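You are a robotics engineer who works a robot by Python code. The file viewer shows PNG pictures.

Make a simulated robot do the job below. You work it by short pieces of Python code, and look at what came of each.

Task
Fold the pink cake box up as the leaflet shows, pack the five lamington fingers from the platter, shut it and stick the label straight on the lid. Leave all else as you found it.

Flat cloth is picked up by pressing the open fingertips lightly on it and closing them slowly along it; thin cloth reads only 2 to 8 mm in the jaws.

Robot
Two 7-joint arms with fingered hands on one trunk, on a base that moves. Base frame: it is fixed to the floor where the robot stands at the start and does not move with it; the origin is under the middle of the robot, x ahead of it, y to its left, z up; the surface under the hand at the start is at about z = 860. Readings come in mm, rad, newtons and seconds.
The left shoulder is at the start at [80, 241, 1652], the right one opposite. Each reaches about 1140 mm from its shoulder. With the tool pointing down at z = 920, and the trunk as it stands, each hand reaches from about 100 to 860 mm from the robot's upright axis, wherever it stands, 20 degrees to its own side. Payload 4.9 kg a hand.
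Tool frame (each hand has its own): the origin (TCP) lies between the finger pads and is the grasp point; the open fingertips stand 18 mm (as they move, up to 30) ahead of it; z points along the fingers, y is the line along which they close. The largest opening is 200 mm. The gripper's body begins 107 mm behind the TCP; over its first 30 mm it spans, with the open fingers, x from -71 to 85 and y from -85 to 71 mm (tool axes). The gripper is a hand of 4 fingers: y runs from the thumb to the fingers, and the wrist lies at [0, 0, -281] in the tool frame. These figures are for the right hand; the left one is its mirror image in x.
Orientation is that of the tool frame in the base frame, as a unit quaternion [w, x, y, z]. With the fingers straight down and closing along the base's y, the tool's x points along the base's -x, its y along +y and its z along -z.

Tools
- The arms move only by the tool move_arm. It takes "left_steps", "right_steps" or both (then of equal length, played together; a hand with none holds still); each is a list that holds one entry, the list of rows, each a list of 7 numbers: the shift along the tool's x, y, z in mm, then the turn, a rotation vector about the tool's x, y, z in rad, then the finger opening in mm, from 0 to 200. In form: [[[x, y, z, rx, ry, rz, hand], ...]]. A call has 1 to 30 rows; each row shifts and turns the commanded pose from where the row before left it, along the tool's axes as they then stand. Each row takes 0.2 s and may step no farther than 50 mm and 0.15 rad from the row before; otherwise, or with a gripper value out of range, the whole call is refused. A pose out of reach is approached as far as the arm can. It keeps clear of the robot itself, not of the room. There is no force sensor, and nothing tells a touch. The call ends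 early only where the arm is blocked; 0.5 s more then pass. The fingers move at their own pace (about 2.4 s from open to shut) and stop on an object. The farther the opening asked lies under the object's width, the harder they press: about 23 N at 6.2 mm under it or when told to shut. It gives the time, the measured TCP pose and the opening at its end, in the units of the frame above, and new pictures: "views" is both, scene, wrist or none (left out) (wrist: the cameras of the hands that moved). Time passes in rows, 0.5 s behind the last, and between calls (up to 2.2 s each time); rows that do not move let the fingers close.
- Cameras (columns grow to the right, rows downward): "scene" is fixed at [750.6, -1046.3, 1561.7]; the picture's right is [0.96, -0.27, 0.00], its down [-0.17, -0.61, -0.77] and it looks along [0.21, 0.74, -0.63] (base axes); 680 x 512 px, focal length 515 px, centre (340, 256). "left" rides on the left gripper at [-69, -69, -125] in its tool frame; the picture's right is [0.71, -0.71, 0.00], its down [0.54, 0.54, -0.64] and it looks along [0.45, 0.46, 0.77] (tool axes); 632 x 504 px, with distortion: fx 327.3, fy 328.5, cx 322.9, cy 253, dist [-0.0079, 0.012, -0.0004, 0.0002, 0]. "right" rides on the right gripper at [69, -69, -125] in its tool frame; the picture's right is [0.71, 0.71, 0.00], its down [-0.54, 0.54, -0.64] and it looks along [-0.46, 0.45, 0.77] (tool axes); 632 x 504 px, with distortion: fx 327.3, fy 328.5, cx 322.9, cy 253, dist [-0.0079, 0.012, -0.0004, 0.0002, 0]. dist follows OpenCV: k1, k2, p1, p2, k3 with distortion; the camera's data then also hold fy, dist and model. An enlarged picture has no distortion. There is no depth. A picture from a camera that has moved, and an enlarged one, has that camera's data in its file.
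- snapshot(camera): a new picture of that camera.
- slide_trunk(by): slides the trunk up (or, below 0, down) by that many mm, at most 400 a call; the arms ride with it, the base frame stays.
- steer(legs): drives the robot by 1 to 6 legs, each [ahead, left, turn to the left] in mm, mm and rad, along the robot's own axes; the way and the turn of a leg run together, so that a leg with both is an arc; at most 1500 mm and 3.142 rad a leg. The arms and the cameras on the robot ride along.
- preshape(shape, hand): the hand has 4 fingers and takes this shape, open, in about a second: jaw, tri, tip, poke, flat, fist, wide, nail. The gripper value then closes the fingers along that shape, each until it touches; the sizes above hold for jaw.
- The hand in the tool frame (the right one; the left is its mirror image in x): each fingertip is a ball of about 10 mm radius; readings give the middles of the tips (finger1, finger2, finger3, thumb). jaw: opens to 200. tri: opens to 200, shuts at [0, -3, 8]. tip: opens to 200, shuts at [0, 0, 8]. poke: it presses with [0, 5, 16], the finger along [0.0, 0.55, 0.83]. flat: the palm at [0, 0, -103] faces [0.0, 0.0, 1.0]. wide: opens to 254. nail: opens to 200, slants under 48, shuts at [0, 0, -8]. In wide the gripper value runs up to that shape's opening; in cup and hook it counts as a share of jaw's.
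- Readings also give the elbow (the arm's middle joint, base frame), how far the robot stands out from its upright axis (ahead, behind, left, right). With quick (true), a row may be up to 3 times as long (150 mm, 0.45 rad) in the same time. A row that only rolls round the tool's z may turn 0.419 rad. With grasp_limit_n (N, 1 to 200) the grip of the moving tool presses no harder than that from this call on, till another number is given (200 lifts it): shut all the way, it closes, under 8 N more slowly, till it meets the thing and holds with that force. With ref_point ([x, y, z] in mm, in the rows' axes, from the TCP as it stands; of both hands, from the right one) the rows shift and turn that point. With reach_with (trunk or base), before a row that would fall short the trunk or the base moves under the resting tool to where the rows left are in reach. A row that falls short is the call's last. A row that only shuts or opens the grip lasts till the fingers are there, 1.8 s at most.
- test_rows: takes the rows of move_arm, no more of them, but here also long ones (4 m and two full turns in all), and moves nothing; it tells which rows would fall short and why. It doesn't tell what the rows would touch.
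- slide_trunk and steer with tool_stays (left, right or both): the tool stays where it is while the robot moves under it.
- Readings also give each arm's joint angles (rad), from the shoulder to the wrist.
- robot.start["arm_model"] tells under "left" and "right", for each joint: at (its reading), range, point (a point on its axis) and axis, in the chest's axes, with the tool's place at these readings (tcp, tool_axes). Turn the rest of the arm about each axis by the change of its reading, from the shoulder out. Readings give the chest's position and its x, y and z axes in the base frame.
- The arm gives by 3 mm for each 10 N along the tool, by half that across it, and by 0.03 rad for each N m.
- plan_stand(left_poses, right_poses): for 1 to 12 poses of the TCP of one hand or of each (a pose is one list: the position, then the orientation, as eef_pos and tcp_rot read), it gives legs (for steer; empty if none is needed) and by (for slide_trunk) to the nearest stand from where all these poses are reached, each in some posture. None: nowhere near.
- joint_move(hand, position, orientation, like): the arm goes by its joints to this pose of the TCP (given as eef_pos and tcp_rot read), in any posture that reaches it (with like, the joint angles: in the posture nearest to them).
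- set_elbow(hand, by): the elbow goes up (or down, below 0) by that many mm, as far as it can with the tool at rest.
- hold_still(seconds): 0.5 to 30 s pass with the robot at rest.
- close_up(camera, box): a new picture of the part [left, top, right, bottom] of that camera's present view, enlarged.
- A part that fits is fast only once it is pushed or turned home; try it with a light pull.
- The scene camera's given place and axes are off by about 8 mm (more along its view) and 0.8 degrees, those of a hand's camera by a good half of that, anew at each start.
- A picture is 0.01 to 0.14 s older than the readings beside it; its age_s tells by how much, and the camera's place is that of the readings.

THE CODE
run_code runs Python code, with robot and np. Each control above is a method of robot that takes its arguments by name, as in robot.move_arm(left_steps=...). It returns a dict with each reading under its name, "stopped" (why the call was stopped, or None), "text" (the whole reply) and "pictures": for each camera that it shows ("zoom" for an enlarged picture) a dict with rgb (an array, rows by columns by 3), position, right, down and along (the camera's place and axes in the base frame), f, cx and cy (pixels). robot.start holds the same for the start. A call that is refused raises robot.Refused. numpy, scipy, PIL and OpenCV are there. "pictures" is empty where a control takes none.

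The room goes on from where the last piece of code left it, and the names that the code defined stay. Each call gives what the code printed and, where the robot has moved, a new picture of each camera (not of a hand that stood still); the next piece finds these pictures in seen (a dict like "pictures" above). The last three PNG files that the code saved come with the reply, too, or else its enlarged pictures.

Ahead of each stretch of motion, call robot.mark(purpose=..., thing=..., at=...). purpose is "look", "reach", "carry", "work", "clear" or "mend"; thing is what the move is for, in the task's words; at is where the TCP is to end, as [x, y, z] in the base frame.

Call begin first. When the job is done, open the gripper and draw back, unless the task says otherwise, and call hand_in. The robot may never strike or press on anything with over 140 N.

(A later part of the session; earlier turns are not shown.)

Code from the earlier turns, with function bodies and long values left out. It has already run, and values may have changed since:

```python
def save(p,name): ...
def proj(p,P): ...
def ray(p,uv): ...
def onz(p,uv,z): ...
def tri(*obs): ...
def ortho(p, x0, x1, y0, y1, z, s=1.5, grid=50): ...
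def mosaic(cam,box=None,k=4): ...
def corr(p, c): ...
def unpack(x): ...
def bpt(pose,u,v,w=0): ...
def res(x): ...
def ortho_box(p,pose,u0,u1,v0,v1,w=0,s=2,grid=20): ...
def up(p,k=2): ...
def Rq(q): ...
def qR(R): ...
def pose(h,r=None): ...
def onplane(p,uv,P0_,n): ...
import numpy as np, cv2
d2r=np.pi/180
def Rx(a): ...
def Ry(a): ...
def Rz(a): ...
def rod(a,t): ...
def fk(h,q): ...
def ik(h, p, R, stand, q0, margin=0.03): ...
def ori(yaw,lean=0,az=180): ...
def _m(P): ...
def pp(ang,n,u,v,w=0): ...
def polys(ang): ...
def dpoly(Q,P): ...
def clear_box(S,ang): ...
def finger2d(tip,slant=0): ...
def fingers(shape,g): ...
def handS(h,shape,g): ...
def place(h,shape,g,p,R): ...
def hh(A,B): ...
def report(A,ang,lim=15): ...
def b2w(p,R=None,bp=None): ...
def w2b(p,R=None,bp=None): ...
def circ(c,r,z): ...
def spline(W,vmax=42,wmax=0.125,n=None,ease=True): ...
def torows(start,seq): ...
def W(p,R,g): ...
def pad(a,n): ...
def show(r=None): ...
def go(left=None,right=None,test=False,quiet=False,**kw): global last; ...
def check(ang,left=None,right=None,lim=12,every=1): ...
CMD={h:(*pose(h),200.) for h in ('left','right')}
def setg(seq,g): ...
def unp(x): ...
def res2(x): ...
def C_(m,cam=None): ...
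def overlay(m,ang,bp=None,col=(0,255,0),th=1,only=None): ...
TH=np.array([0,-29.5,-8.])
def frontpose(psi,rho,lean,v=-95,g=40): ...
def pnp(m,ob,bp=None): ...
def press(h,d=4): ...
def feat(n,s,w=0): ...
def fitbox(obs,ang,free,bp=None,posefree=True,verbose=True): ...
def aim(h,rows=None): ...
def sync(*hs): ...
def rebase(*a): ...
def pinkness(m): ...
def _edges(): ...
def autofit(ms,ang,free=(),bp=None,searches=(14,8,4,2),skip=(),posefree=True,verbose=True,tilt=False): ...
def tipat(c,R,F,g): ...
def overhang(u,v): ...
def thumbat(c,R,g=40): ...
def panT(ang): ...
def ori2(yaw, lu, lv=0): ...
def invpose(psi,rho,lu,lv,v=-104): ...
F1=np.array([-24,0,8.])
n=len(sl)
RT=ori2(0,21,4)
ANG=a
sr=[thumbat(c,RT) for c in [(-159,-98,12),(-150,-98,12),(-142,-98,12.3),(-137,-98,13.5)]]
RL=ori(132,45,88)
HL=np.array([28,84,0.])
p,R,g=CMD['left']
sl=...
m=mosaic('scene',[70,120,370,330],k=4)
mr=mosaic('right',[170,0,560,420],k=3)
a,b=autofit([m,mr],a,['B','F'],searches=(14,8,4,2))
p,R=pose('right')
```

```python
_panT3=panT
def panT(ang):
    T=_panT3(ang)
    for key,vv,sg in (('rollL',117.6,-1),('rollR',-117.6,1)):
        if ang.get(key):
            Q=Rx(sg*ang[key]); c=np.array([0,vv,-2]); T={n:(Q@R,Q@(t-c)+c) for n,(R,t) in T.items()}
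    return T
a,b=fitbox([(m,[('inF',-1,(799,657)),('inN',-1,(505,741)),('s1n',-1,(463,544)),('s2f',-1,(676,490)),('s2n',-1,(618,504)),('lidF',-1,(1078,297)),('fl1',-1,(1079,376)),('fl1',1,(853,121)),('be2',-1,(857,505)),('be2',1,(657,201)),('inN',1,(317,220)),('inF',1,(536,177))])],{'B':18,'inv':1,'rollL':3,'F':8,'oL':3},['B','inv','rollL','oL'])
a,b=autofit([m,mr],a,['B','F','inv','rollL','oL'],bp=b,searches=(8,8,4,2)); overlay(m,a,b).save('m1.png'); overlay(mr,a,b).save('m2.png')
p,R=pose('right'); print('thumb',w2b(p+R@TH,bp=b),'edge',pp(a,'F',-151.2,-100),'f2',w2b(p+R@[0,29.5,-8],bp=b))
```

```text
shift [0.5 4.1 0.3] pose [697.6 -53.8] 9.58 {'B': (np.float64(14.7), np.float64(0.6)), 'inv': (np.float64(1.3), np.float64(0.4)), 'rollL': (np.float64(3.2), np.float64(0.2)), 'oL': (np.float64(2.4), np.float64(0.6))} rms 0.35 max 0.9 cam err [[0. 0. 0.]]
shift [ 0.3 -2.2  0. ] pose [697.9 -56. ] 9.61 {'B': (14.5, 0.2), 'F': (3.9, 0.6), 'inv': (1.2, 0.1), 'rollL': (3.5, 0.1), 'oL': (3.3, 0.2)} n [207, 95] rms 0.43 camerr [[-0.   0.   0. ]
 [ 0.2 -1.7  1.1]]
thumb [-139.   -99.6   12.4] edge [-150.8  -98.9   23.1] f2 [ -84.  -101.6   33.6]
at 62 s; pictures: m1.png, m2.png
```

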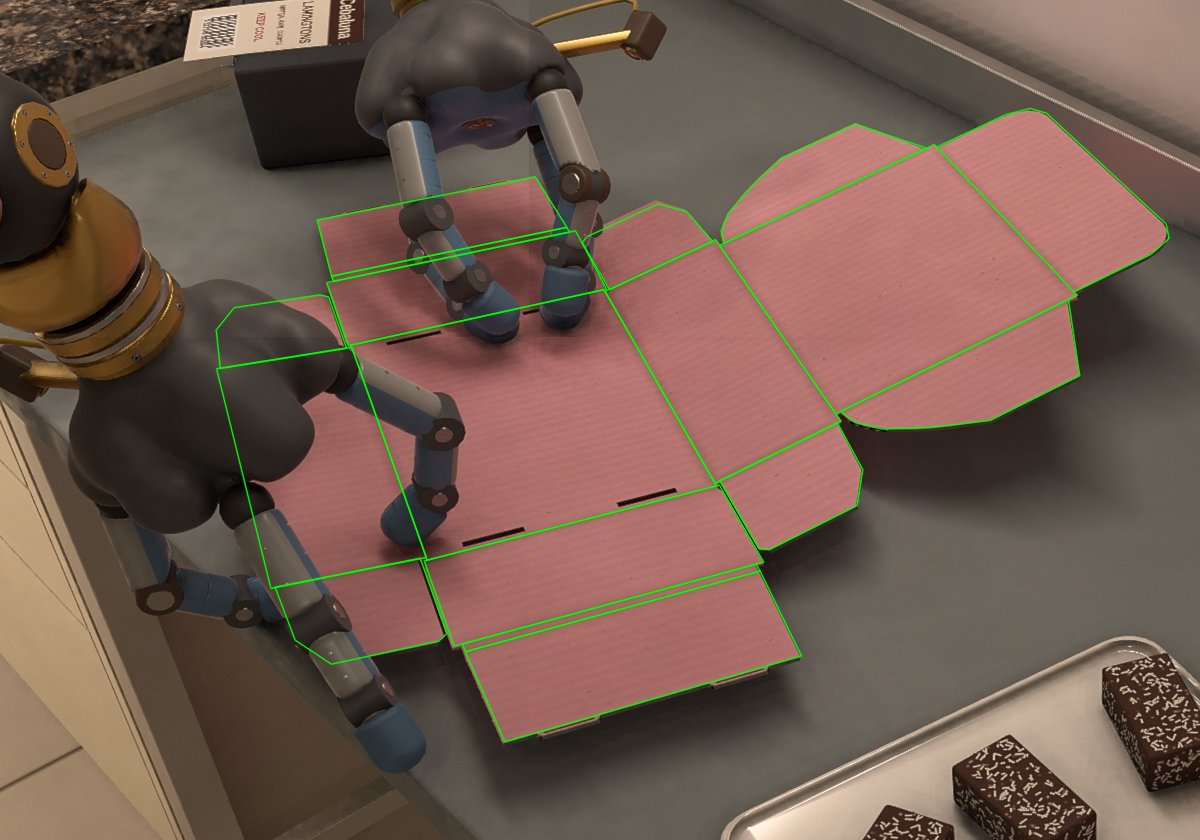

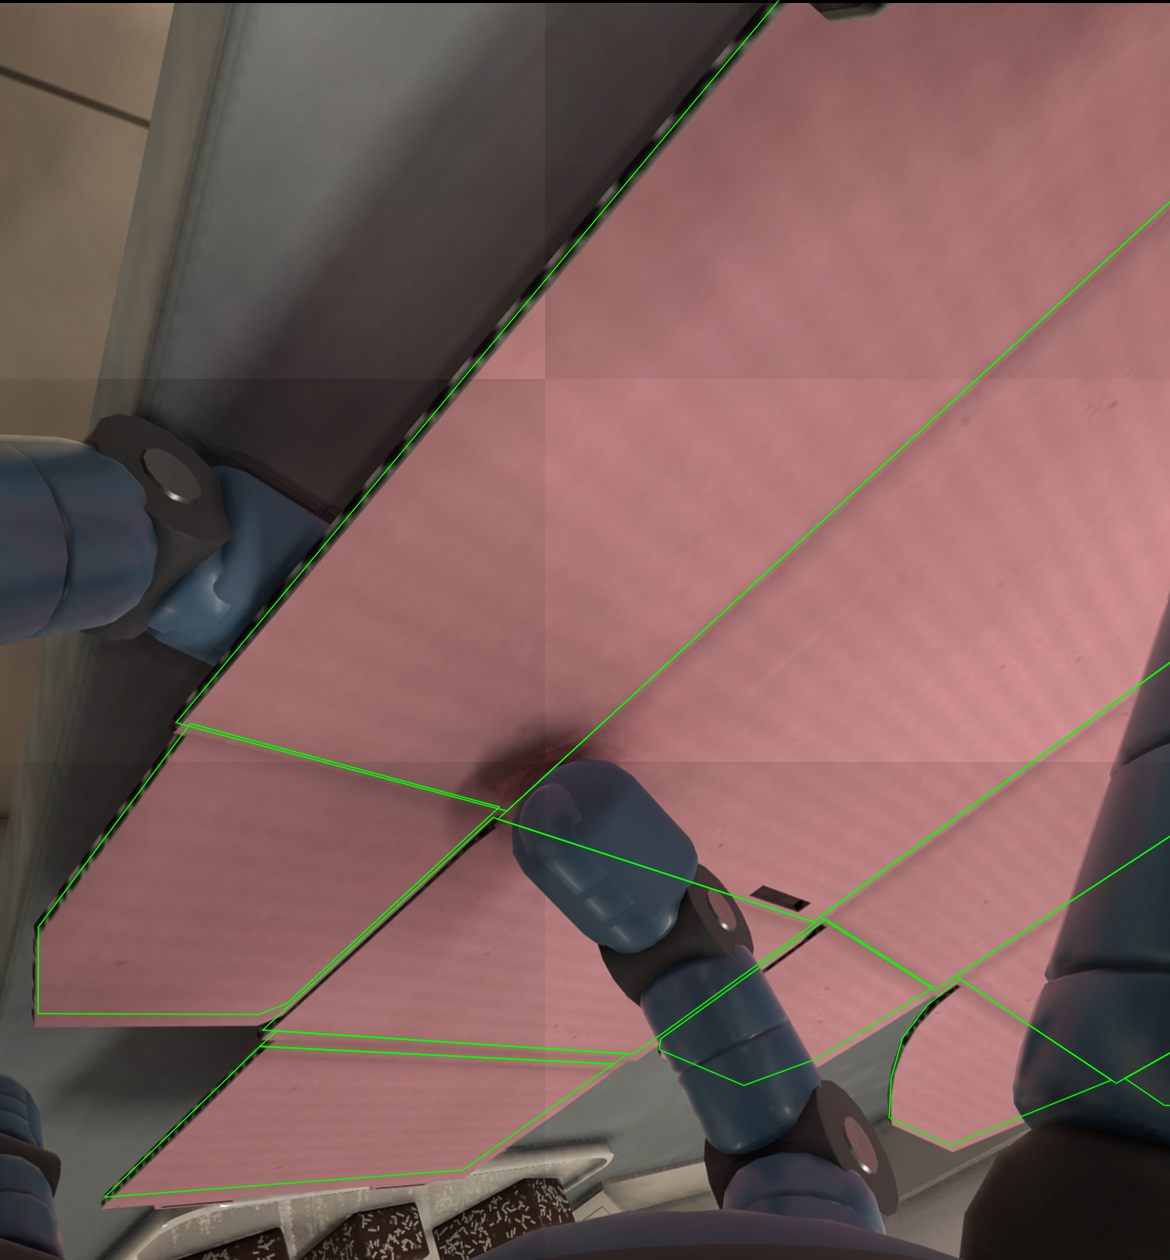

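```python
BP=b.copy(); ANG=a
RL=ori(108,42,63); HL=np.array([40,26,0.])
def frontpose(psi,rho,lu,lv=4,v=-100):
    return thumbat((-76.1-rho*np.cos(psi*d2r),v,-1+rho*np.sin(psi*d2r)),ori2(0,lu,lv))
for psi,rho in ((100,65),(112,66),(125,66),(140,64)):
    x=frontpose(psi,rho,10); B=place('right','nail',40,*w2b(*x[:2])); A=place('left','jaw',28,HL+[0,0,30],RL)
    print(psi,hh(A,B),report(B,{'F':psi+11,'B':15},4),report(A,{'F':psi+11,'B':15},12))
p,R,g=CMD['left']
sl=[(p+[0,0,12],R,g)]
sl+=spline([sl[-1],W((31,72,54),ori(126,44,82),28),W(HL+[0,3,54],RL,28),W(HL+[0,0,44],RL,28)],vmax=25)+[W(HL+[0,0,w],RL,28) for w in (37,31,26,22)]
robot.mark(purpose='mend',thing='base of the pink cake box, to hold it down',at=list(map(float,sl[-1][0])))
r=go(sl,None)
m=mosaic('scene',[70,120,370,330],k=4); mr=mosaic('right',[170,0,560,420],k=3)
a=dict(ANG); a.update(inv=0,rollL=0.5,oL=0,F=20)
a,b=autofit([m,mr],a,['B','F','rollL','inv'],searches=(14,8,4,2)); overlay(m,a,b).save('m1.png')
p,R=pose('right'); print('thumb',w2b(p+R@TH,bp=b),'edge',pp(a,'F',-151.2,-100),'f2',w2b(p+R@[0,29.5,-8],bp=b))
```

```text
100 (22.1, 'f3_1', 'f1_2') {'F': (1.3, 'tip4')} {'base': (2.2, 'tip1'), 'B': (10.9, 'tip1'), 'table': (4.2, 'tip1')}
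112 (9.0, 'f3_1', 'f1_2') {'F': (1.4, 'tip4')} {'base': (2.2, 'tip1'), 'B': (10.9, 'tip1'), 'table': (4.2, 'tip1')}
125 (-1.5, 'f3_1', 'f1_2') {'F': (1.4, 'tip4')} {'base': (2.2, 'tip1'), 'B': (10.9, 'tip1'), 'table': (4.2, 'tip1')}
140 (-5.9, 'f3_1', 'f1_2') {'F': (0.9, 'tip4')} {'base': (2.2, 'tip1'), 'B': (10.9, 'tip1'), 'table': (4.2, 'tip1')}
TEXT ["left joints allow a turn about the tool's z of: [5.061, -0.873]"]
left box [42.  26.2 27.6] err [1.9 0.6 5.6] rot [ 0.   0.1 -0.2] g 28.0 q [-0.33, 0.162, 0.26, 1.398, 0.653, -1.801, 2.065]
   tips [[-21.1, -2.4, 6.6], [4.6, 20.4, 6.1], [24.8, 0.0, 8.4], [0.9, -22.7, 7.6]]
right box [-108.7 -100.5   15.2] err [-0.3 -1.1 -1.4] rot [ 0.1 -0.1 -0.1] g 39.9 q [-1.471, -0.684, 0.454, 2.121, -0.017, -1.262, 1.136]
   tips [[143.9, -0.1, -10.6], [0.1, 30.0, -7.2], [-146.5, -0.4, -12.8], [0.2, -31.4, -7.6]]
t 65.2 stopped None base [220.9, -111.1, 0.135] chest [223.5, -108.1, 1581.1]
shift [ 0.   0.8 -0.1] pose [697.9 -55.2] 9.51 {'B': (13.4, 0.2), 'F': (4.9, 0.5), 'rollL': (-0.4, 0.1), 'inv': (4.3, 0.1)} n [215, 91] rms 0.4 camerr [[ 0.   0.   0. ]
 [ 0.1 -2.7  1.4]]
thumb [-139.1 -101.1   12.1] edge [-149.7 -100.2   21.7] f2 [ -84.  -102.9   33.3]
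at 65 s; pictures: scene, left, m1.png
```

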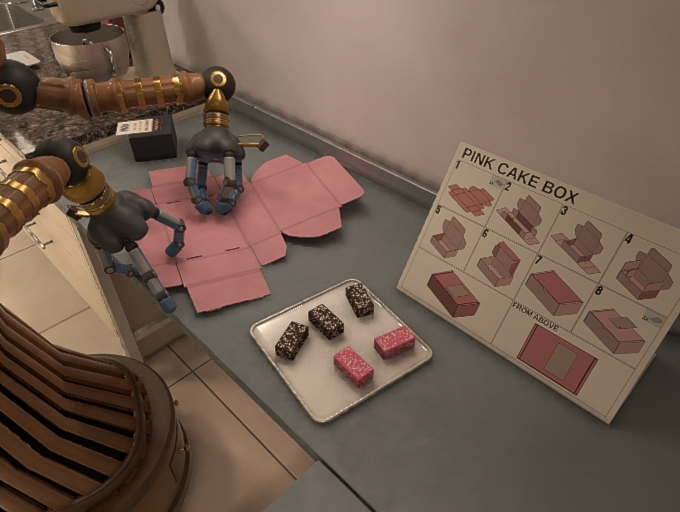

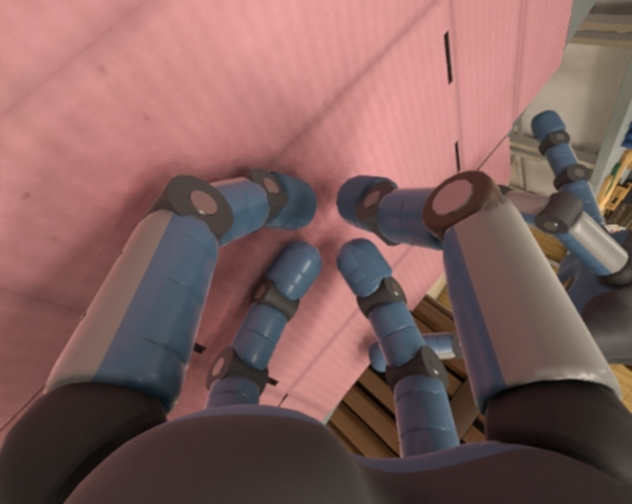

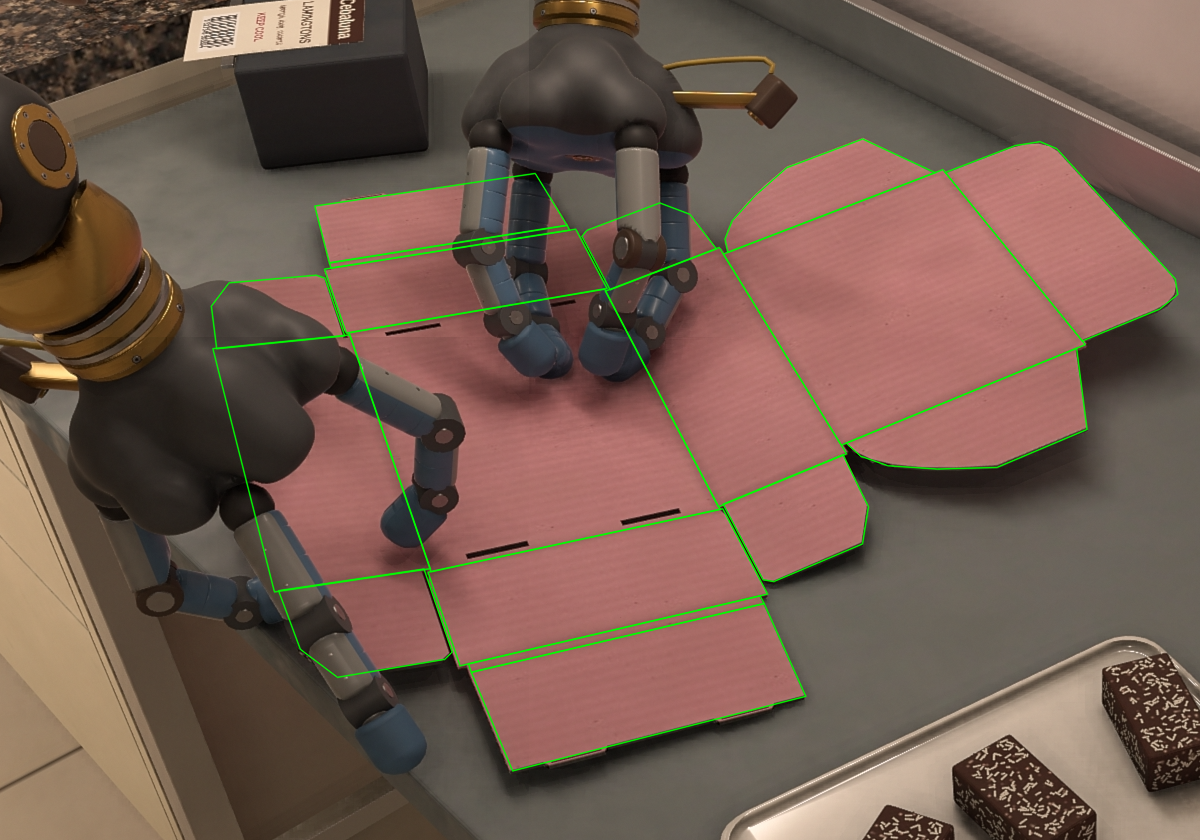

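```python
BP=b.copy(); ANG=a
RL=ori(75,42,30); HL=np.array([-26,-14,0.])
for psi,rho,lu in ((12,64,21),(40,65,15),(60,65,12),(80,65,10),(90,65,10)):
    x=frontpose(psi,rho,lu); B=place('right','nail',40,*w2b(*x[:2])); A=place('left','jaw',28,HL+[0,0,30],RL)
    print(psi,hh(A,B),report(B,{'F':psi+11,'B':15},4),report(A,{'F':psi+11,'B':15},12))
p,R,g=CMD['left']
sl=[(p+[0,0,14],R,g)]
sl+=spline([sl[-1],W((30,20,54),ori(102,42,57),28),W(HL+[3,2,58],RL,28),W(HL+[0,0,48],RL,28)],vmax=25)+[W(HL+[0,0,w],RL,28) for w in (41,35,30,26,23)]
go(sl,None,test=True)
robot.mark(purpose='mend',thing='base of the pink cake box, to hold it down',at=list(map(float,sl[-1][0])))
r=go(sl,None)
m=mosaic('scene',[70,120,370,330],k=4); mr=mosaic('right',[170,0,560,420],k=3)
a=dict(ANG); a.update(inv=1,rollL=0,oL=0,F=17)
a,b=autofit([m,mr],a,['B','F','rollL','inv'],searches=(14,8,4,2)); overlay(m,a,b).save('m1.png')
p,R=pose('right'); print('thumb',w2b(p+R@TH,bp=b),'edge',pp(a,'F',-151.2,-100),'f2',w2b(p+R@[0,29.5,-8],bp=b))
```

```text
12 (50.2, 'tip4', 'f2_2') {'F': (1.1, 'tip4'), 'table': (0.4, 'f4_2')} {'base': (2.2, 'tip1'), 'table': (4.2, 'tip1')}
40 (37.2, 'f3_1', 'f1_2') {'F': (1.3, 'tip4')} {'base': (2.2, 'tip1'), 'table': (4.2, 'tip1')}
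60 (17.8, 'f3_1', 'f1_2') {'F': (1.4, 'tip4')} {'base': (2.2, 'tip1'), 'table': (4.2, 'tip1')}
80 (-2.1, 'f3_1', 'f1_2') {'F': (1.4, 'tip4')} {'base': (2.2, 'tip1'), 'table': (4.2, 'tip1')}
90 (-10.0, 'f3_1', 'f1_2') {'F': (1.4, 'tip4')} {'base': (2.2, 'tip1'), 'F': (7.1, 'tip3'), 'table': (4.2, 'tip1')}
every row is in reach
left fingertips at the last pose, as now bent (base frame): [[688.0, -82.0, 871.0], [666.0, -57.0, 873.0], [649.0, -71.0, 890.0], [671.0, -97.0, 890.0]]
TEXT ["left joints allow a turn about the tool's z of: [4.887, -1.222]"]
left box [-25.7 -14.   27.2] err [0.3 0.1 4.2] rot [ 0.1 -0.1 -0.3] g 28.1 q [-0.077, 0.255, -0.309, 1.279, 0.686, -1.944, 1.81]
   tips [[-21.1, -2.4, 6.7], [3.1, 20.6, 5.8], [24.8, 0.0, 8.4], [0.9, -22.7, 7.6]]
right box [-108.4 -100.9   15.5] err [-0.1 -0.5 -1.1] rot [ 0.1 -0.1 -0.1] g 39.4 q [-1.471, -0.682, 0.452, 2.119, -0.021, -1.258, 1.138]
   tips [[143.9, -0.1, -10.6], [0.1, 30.0, -7.2], [-146.5, -0.4, -12.8], [0.2, -31.4, -7.6]]
t 68.4 stopped None base [220.9, -111.1, 0.135] chest [223.9, -107.4, 1583.7]
shift [-0.  -0.1 -0. ] pose [697.9 -55.3] 9.47 {'B': (12.7, 0.2), 'F': (13.4, 0.5), 'rollL': (-0.4, 0.1), 'inv': (1.2, 0.1)} n [201, 91] rms 0.44 camerr [[ 0.   0.   0. ]
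 [-0.  -1.6  0.9]]
thumb [-138.7 -100.5   12.4] edge [-148.5 -100.2   20.5] f2 [ -83.6 -102.3   33.6]
at 68 s; pictures: scene, left, m1.png
```

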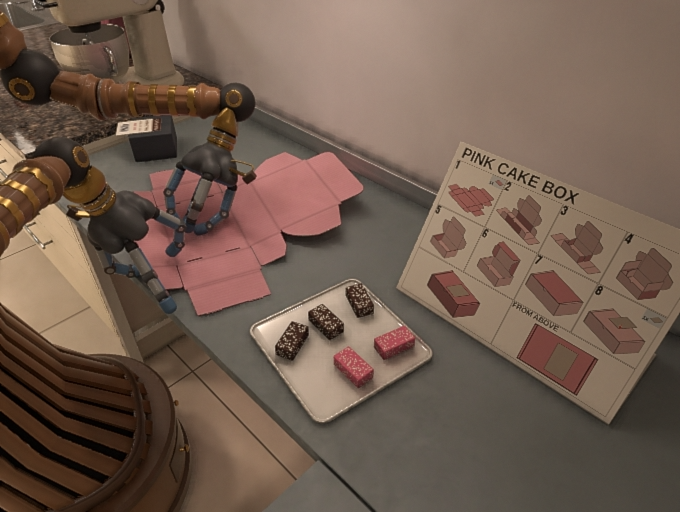

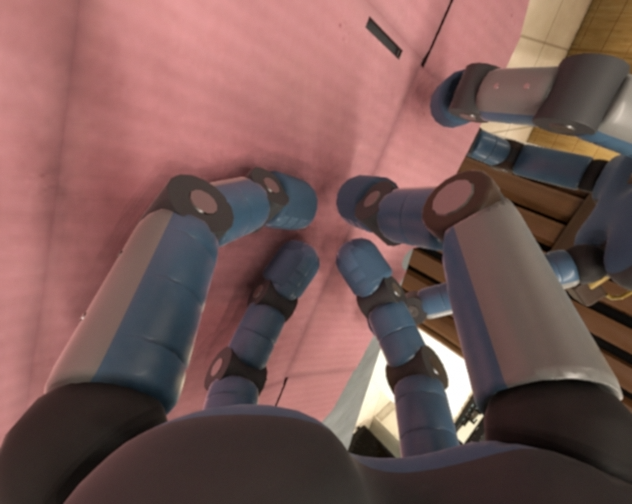

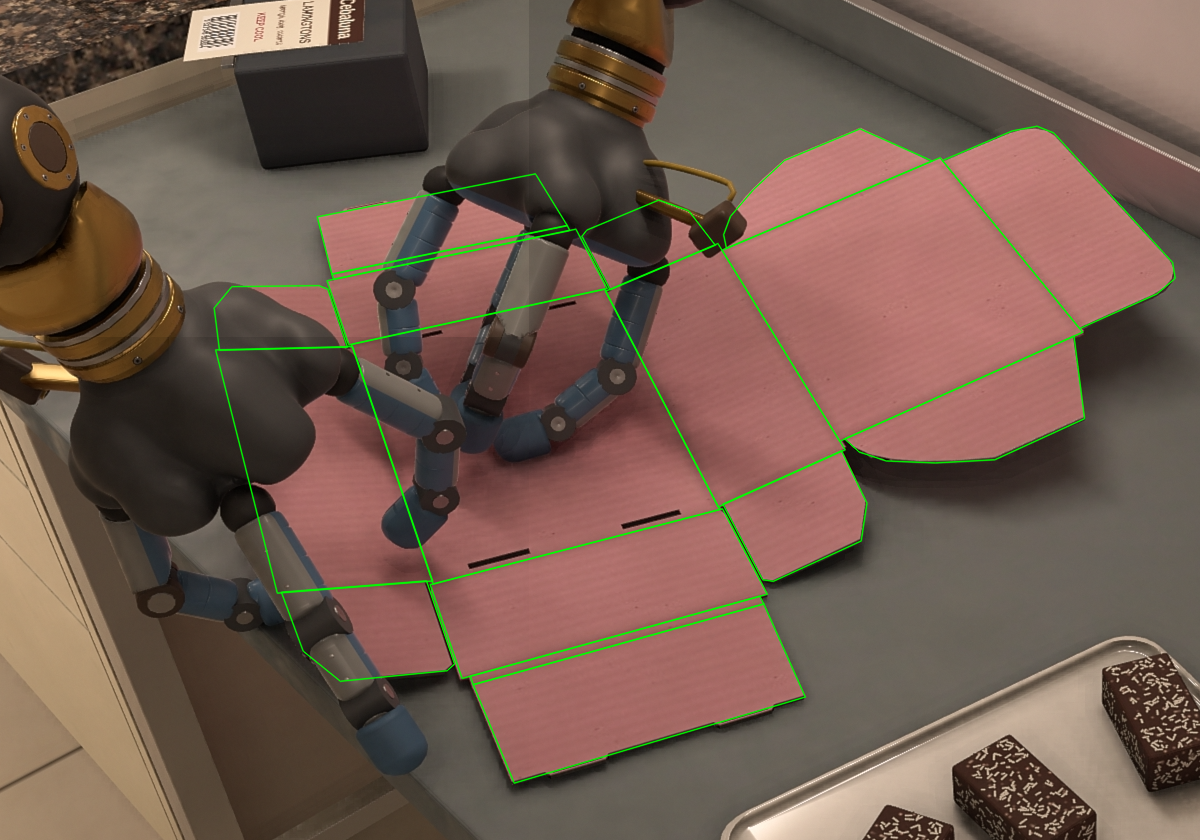

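```python
BP=b.copy(); ANG=a
overlay(mr,a,b).save('m2.png')
m6=mosaic('scene',[110,215,260,320],k=6); up(m6).save('m1.png')
```

```text
at 68 s; pictures: m2.png, m1.png
```

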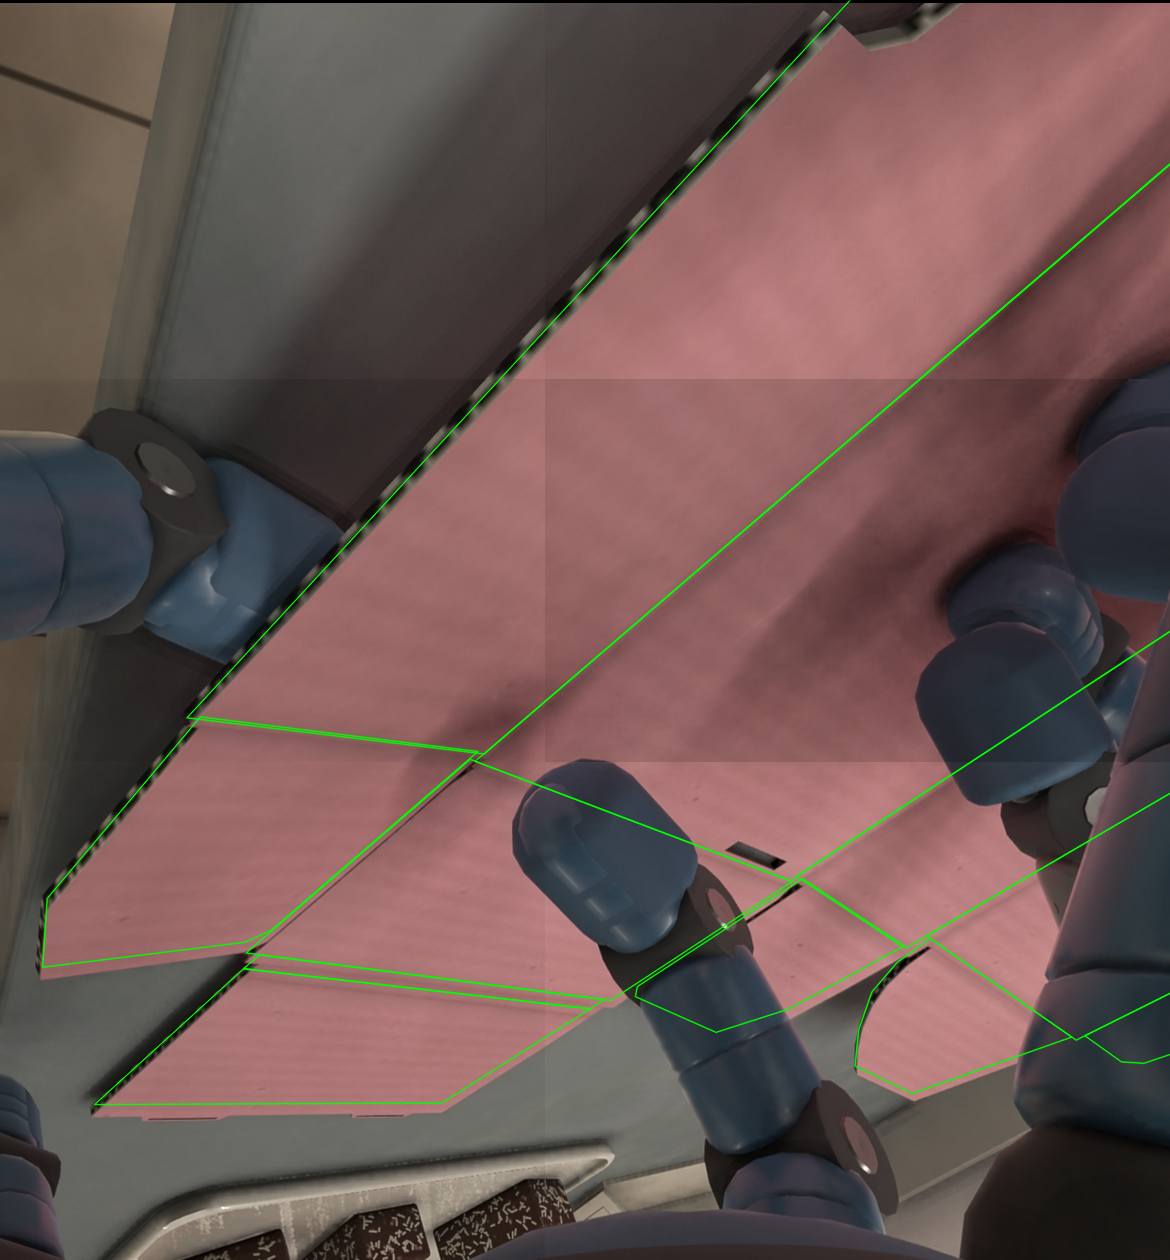

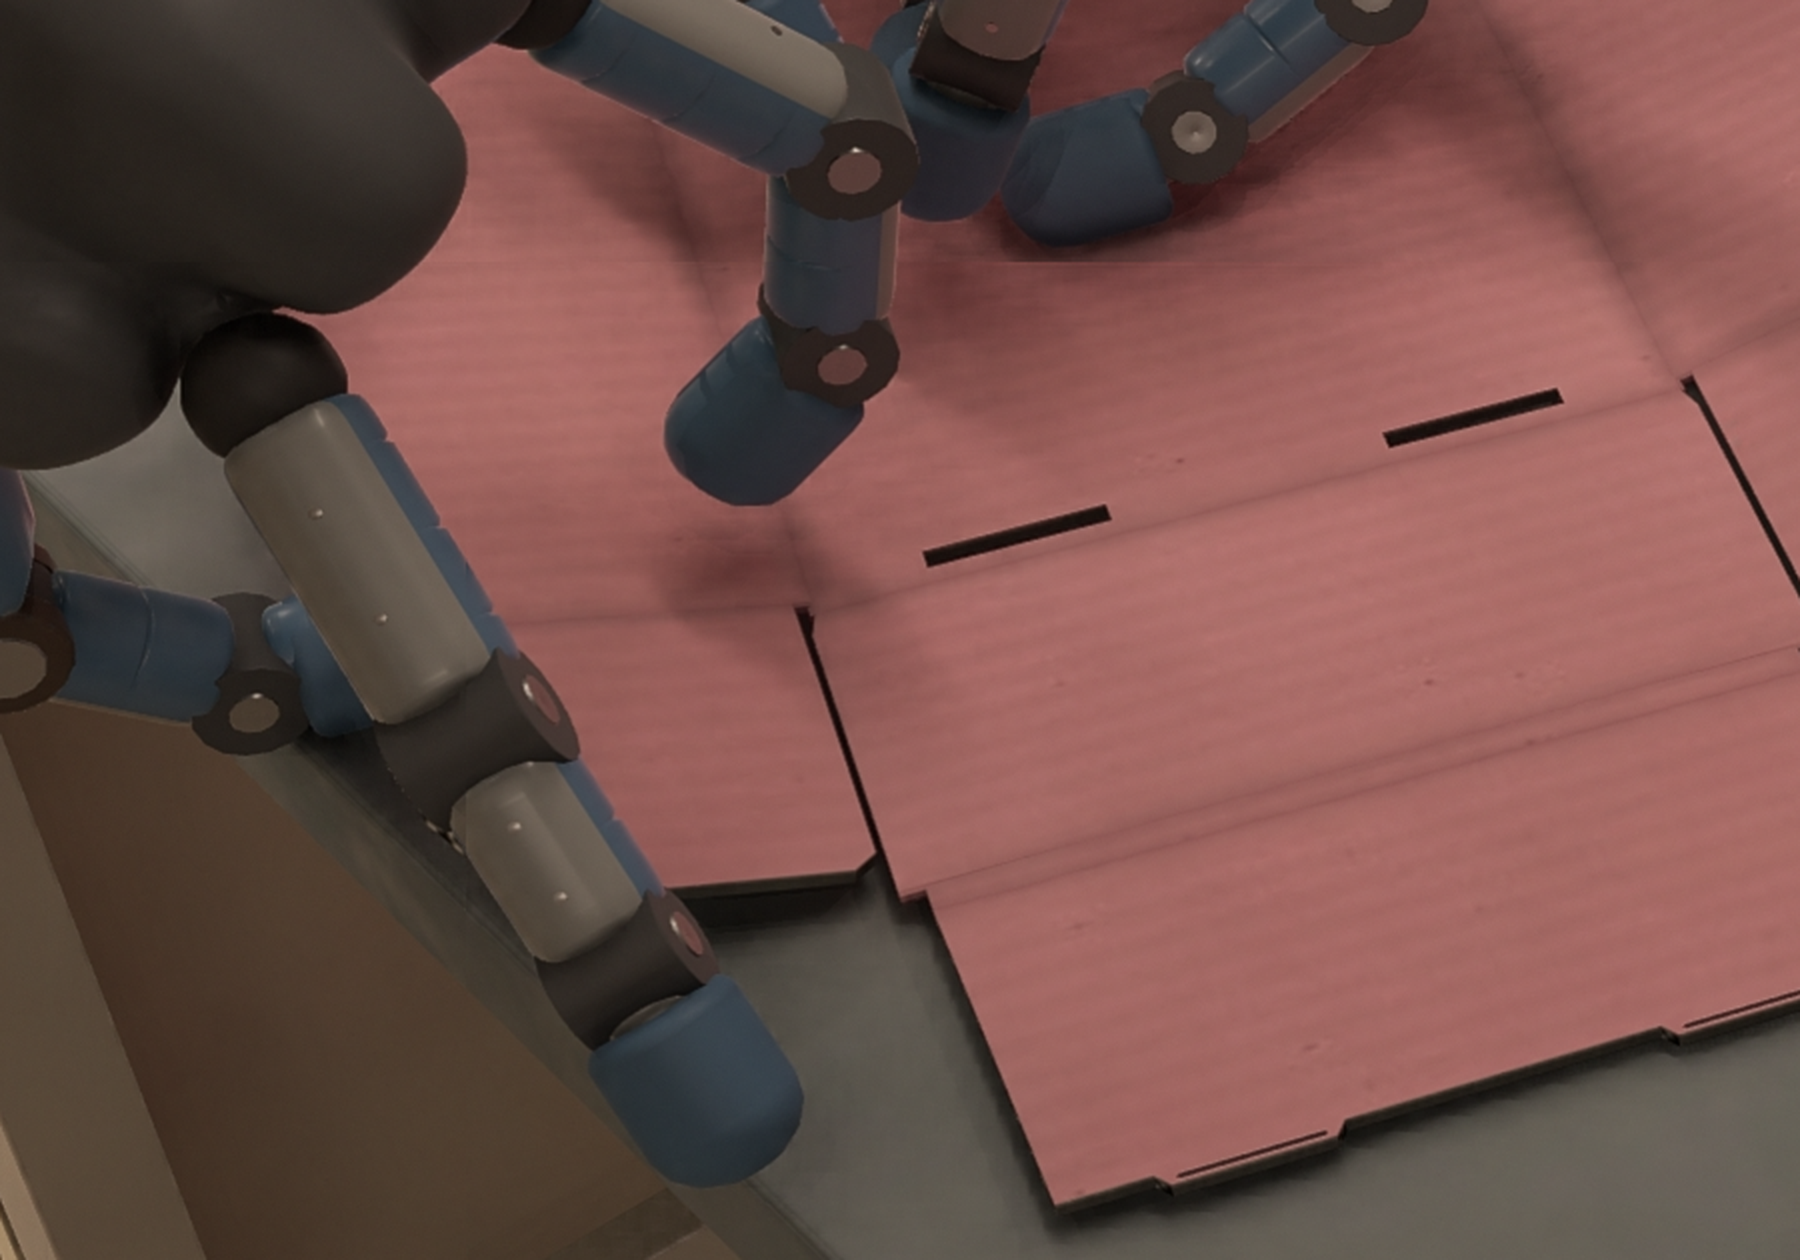

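```python
p,R,g=CMD['left']
sl=[(p-[0,0,3],R,g)]
sr=spline([CMD['right'],frontpose(20,63.5,19),frontpose(32,63.5,17),frontpose(48,63.5,14),frontpose(66,63.5,12)],vmax=10)
print(len(sr))
robot.mark(purpose='work',thing='front wall of the pink cake box',at=list(map(float,sr[-1][0])))
r=go(sl,sr)
m=mosaic('scene',[70,120,370,330],k=4); mr=mosaic('right',[170,0,560,420],k=3)
a=dict(ANG); a.update(inv=1,rollL=0,oL=0,F=72)
a,b=autofit([m,mr],a,['B','F','rollL','inv'],searches=(14,8,4,2)); overlay(m,a,b).save('m1.png'); overlay(mr,a,b).save('m2.png')
p,R=pose('right'); print('thumb',w2b(p+R@TH,bp=b),'edge',pp(a,'F',-151.2,-100),'f2',w2b(p+R@[0,29.5,-8],bp=b))
```

```text
8
TEXT ["left joints allow a turn about the tool's z of: [4.887, -1.222]", "right joints allow a turn about the tool's z of: [2.618, -4.189]"]
left box [-26.9 -14.9  28.5] err [-0.8 -1.1  8.5] rot [ 0.  -0.1 -0.4] g 27.8 q [-0.079, 0.258, -0.309, 1.272, 0.688, -1.943, 1.808]
   tips [[-22.2, -0.6, 6.2], [0.9, 22.9, 7.0], [24.8, 0.0, 8.4], [0.9, -22.7, 7.6]]
right box [ -72.  -100.4   54.3] err [-0.5 -0.6 -1. ] rot [ 0.2 -0.1  0.1] g 39.8 q [-1.548, -0.602, 0.71, 2.135, 0.25, -1.464, 0.942]
   tips [[143.9, -0.1, -10.6], [0.1, 30.0, -7.2], [-146.5, -0.4, -12.8], [-0.2, -29.3, -8.9]]
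t 70.5 stopped None base [220.8, -111.1, 0.133] chest [221.9, -109.1, 1583.2]
shift [ 0.5 -0.4 -0. ] pose [698.4 -55.6] 9.43 {'B': (12.4, 0.3), 'F': (73.6, 0.5), 'rollL': (-0.3, 0.1), 'inv': (-0.2, 0.3)} n [152, 90] rms 0.43 camerr [[-0.   0.   0. ]
 [ 0.2 -1.6  1.4]]
thumb [-102.9 -100.2   56. ] edge [ -96.7 -100.4   69.5] f2 [ -45.2 -100.9   68.3]
at 71 s; pictures: scene, right, m1.png, m2.png
```

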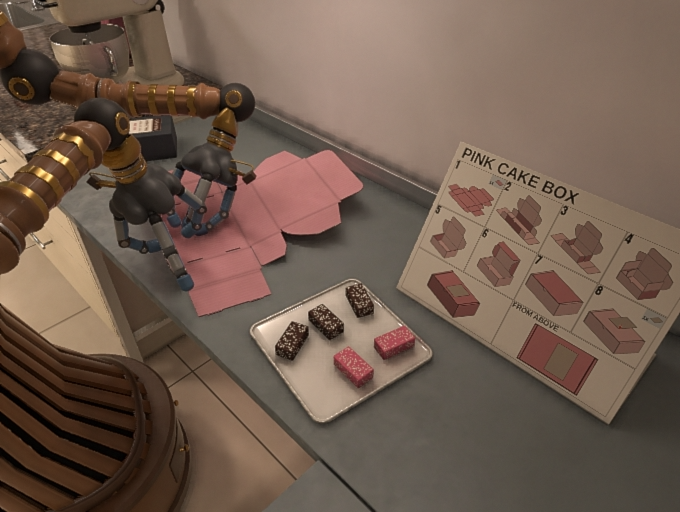

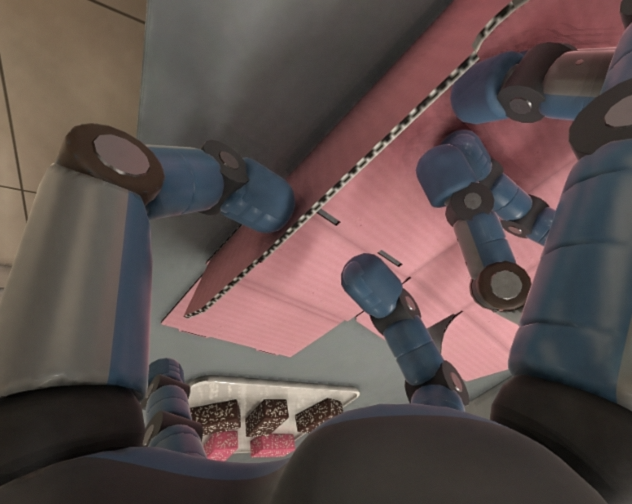

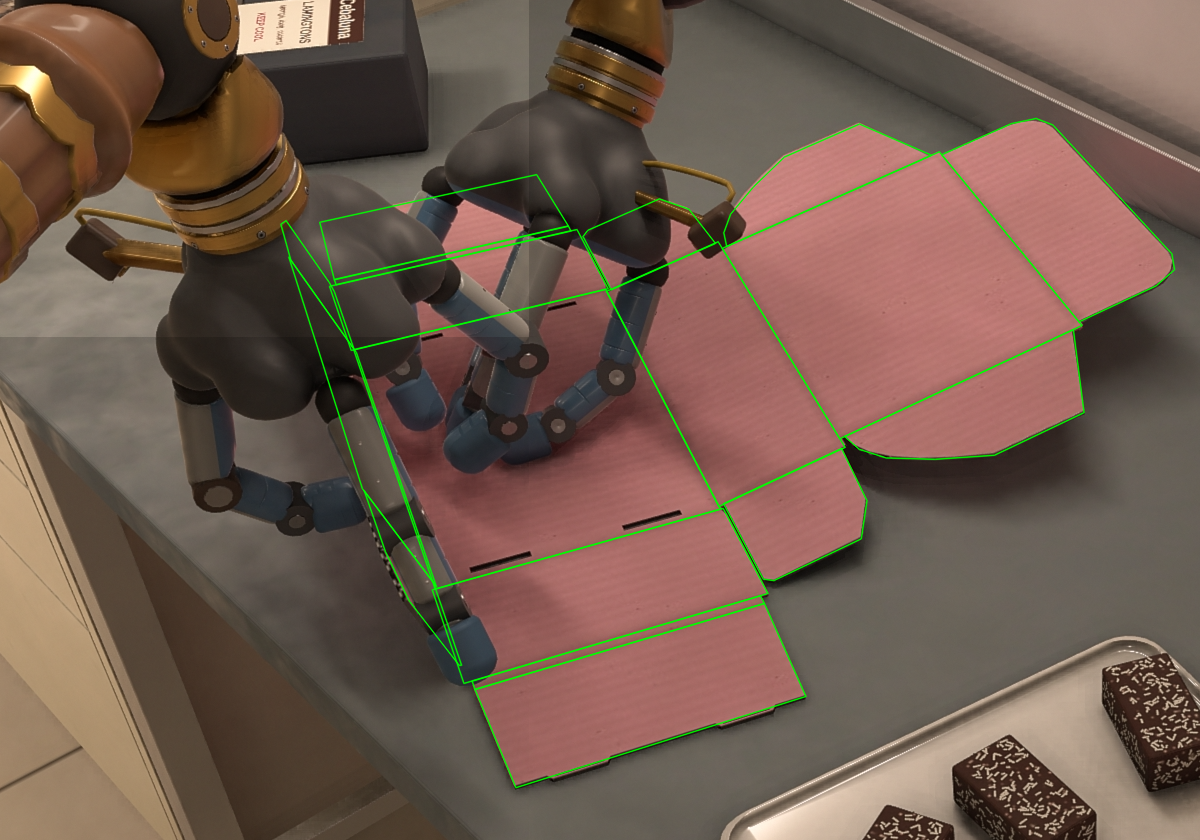

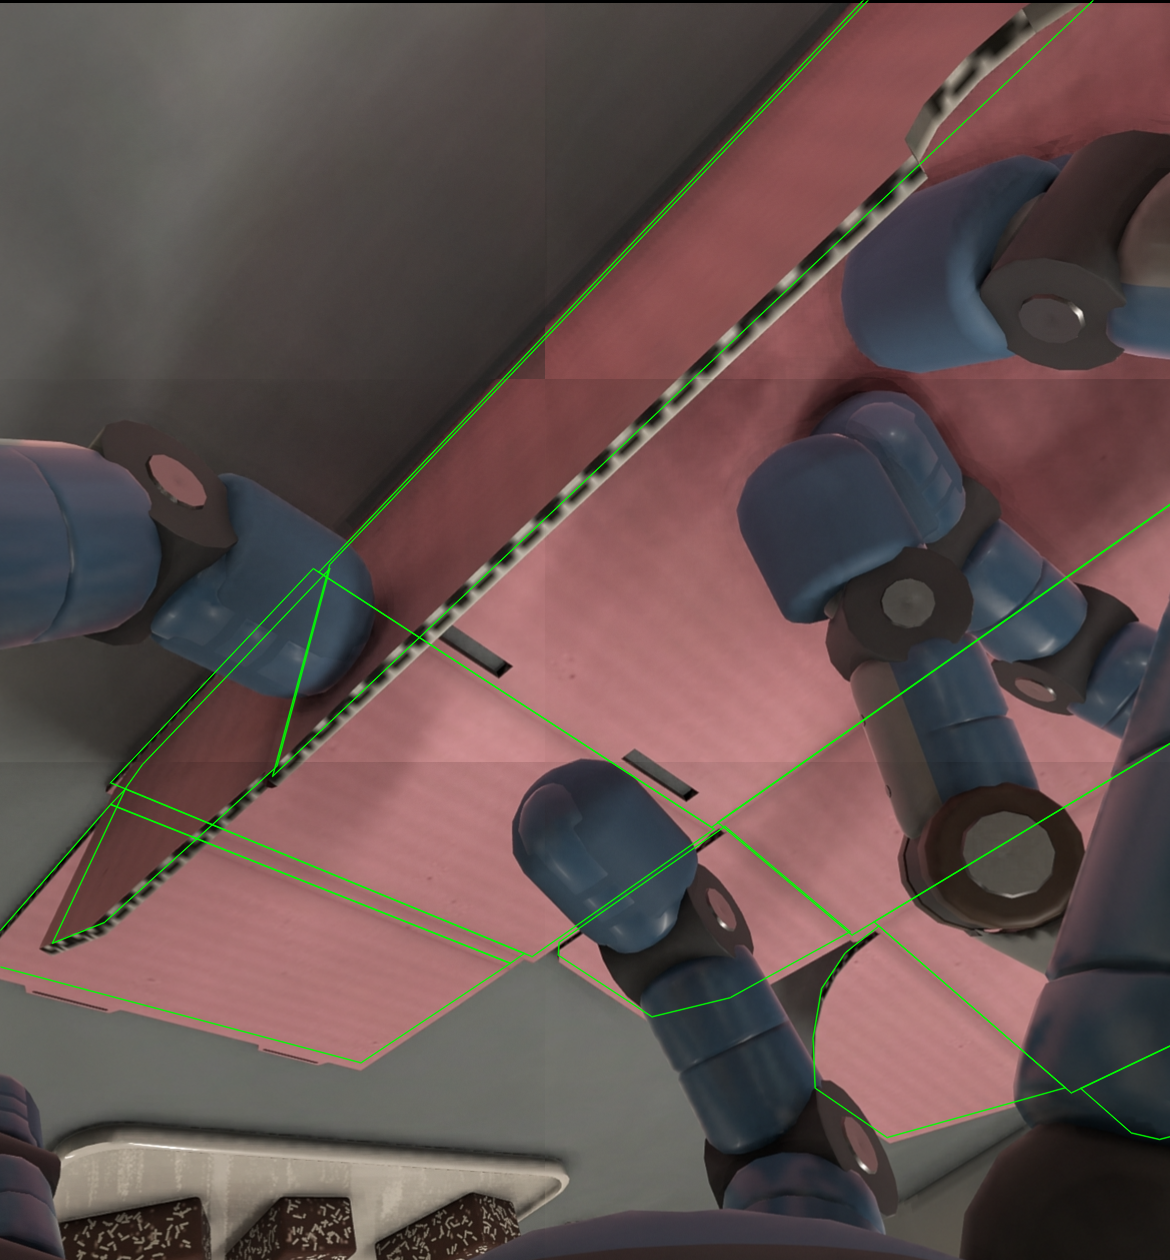

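```python
BP=b.copy(); ANG=a
RL=ori(130,22,85); HL=np.array([8,208,0.])
sr=spline([CMD['right'],frontpose(50,63.5,14),frontpose(32,63.5,17)],n=3)
p,R,g=CMD['left']
sl=[(p+[0,0,3],R,g),(p+[0,0,6],R,g),(p+[0,0,20],R,g)]
sl+=spline([sl[-1],W((-5,20,60),ori(85,38,40),28),W((8,150,62),ori(120,25,75),28),W(HL+[0,0,42],RL,28)],vmax=42)+[W(HL+[0,0,w],RL,28) for w in (33,26,21,18)]
check({'F':45,'B':12},sl,sr,lim=4); go(sl,sr,test=True)
robot.mark(purpose='reach',thing='left side panel of the pink cake box, to hold it down',at=list(map(float,sl[-1][0])))
r=go(sl,sr)
m=mosaic('scene',[70,120,370,330],k=4); mr=mosaic('right',[170,0,560,420],k=3)
save(m,'m1.png'); save(mr,'m2.png')
```

```text
0 hh (22.1, 'f3_1', 'f1_2') L {'base': (-4.8, 'tip1'), 'table': (-2.8, 'tip1')} R {'F': (-11.2, 'f4_2'), 'eFR': (2.0, 'f4_2')}
1 hh (32.3, 'f3_1', 'f1_2') L {'base': (-1.8, 'tip1'), 'table': (0.2, 'tip1')} R {'F': (-9.5, 'tip4'), 'eFR': (3.3, 'tip4')}
2 hh (43.9, 'f4_1', 'f2_1') L {} R {'F': (3.2, 'tip4')}
3 hh (48.6, 'tip3', 'f1_2') L {} R {'F': (3.2, 'tip4')}
4 hh (53.0, 'tip3', 'f1_2') L {} R {'F': (3.2, 'tip4')}
5 hh (54.4, 'tip3', 'f1_2') L {} R {'F': (3.2, 'tip4')}
6 hh (57.3, 'tip3', 'tip1') L {} R {'F': (3.2, 'tip4')}
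7 hh (62.3, 'tip3', 'tip1') L {} R {'F': (3.2, 'tip4')}
8 hh (70.4, 'tip3', 'tip1') L {} R {'F': (3.2, 'tip4')}
9 hh (81.9, 'tip3', 'tip1') L {} R {'F': (3.2, 'tip4')}
10 hh (97.3, 'tip3', 'tip1') L {} R {'F': (3.2, 'tip4')}
11 hh (117.3, 'tip3', 'tip1') L {} R {'F': (3.2, 'tip4')}
12 hh (138.8, 'f3_1', 'tip1') L {} R {'F': (3.2, 'tip4')}
13 hh (148.9, 'f3_1', 'tip1') L {} R {'F': (3.2, 'tip4')}
14 hh (147.0, 'f3_1', 'tip1') L {} R {'F': (3.2, 'tip4')}
15 hh (145.8, 'f3_1', 'tip1') L {'iL': (1.7, 'tip2'), 'table': (3.7, 'tip2')} R {'F': (3.2, 'tip4')}
16 hh (145.1, 'f3_1', 'tip1') L {'iL': (-3.3, 'tip2'), 'table': (-1.3, 'tip2')} R {'F': (3.2, 'tip4')}
17 hh (144.8, 'f3_1', 'tip1') L {'iL': (-6.3, 'tip2'), 'table': (-4.3, 'tip2')} R {'F': (3.2, 'tip4')}
every row is in reach
left fingertips at the last pose, as now bent (base frame): [[687.0, 164.0, 868.0], [655.0, 161.0, 868.0], [656.0, 131.0, 879.0], [689.0, 134.0, 878.0]]
right fingertips at the last pose, as now bent (base frame): [[590.0, -31.0, 916.0], [643.0, -168.0, 911.0], [637.0, -316.0, 898.0], [587.0, -176.0, 896.0]]
TEXT ["left joints allow a turn about the tool's z of: [5.236, -0.698]", "right joints allow a turn about the tool's z of: [2.793, -4.363]"]
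left box [  9.1 211.2  22. ] err [0.6 3.3 4. ] rot [ 0.3  0.1 -0.1] g 27.9 q [0.187, -0.091, -0.04, 1.791, 0.375, -1.77, 2.204]
   tips [[-20.4, -2.1, 6.2], [2.8, 20.6, 6.1], [24.8, 0.0, 8.4], [0.9, -22.7, 7.6]]
right box [-100.4 -102.    33.9] err [-0.6 -2.1  0.3] rot [0.1 0.2 0.1] g 40.0 q [-1.503, -0.668, 0.548, 2.147, 0.108, -1.342, 1.059]
   tips [[143.9, -0.1, -10.6], [0.1, 30.0, -7.2], [-146.5, -0.4, -12.8], [0.3, -30.1, -7.8]]
t 74.6 stopped None base [220.9, -111.1, 0.135] chest [221.9, -107.7, 1583.6]
at 75 s; pictures: scene, right, left, m1.png, m2.png
```

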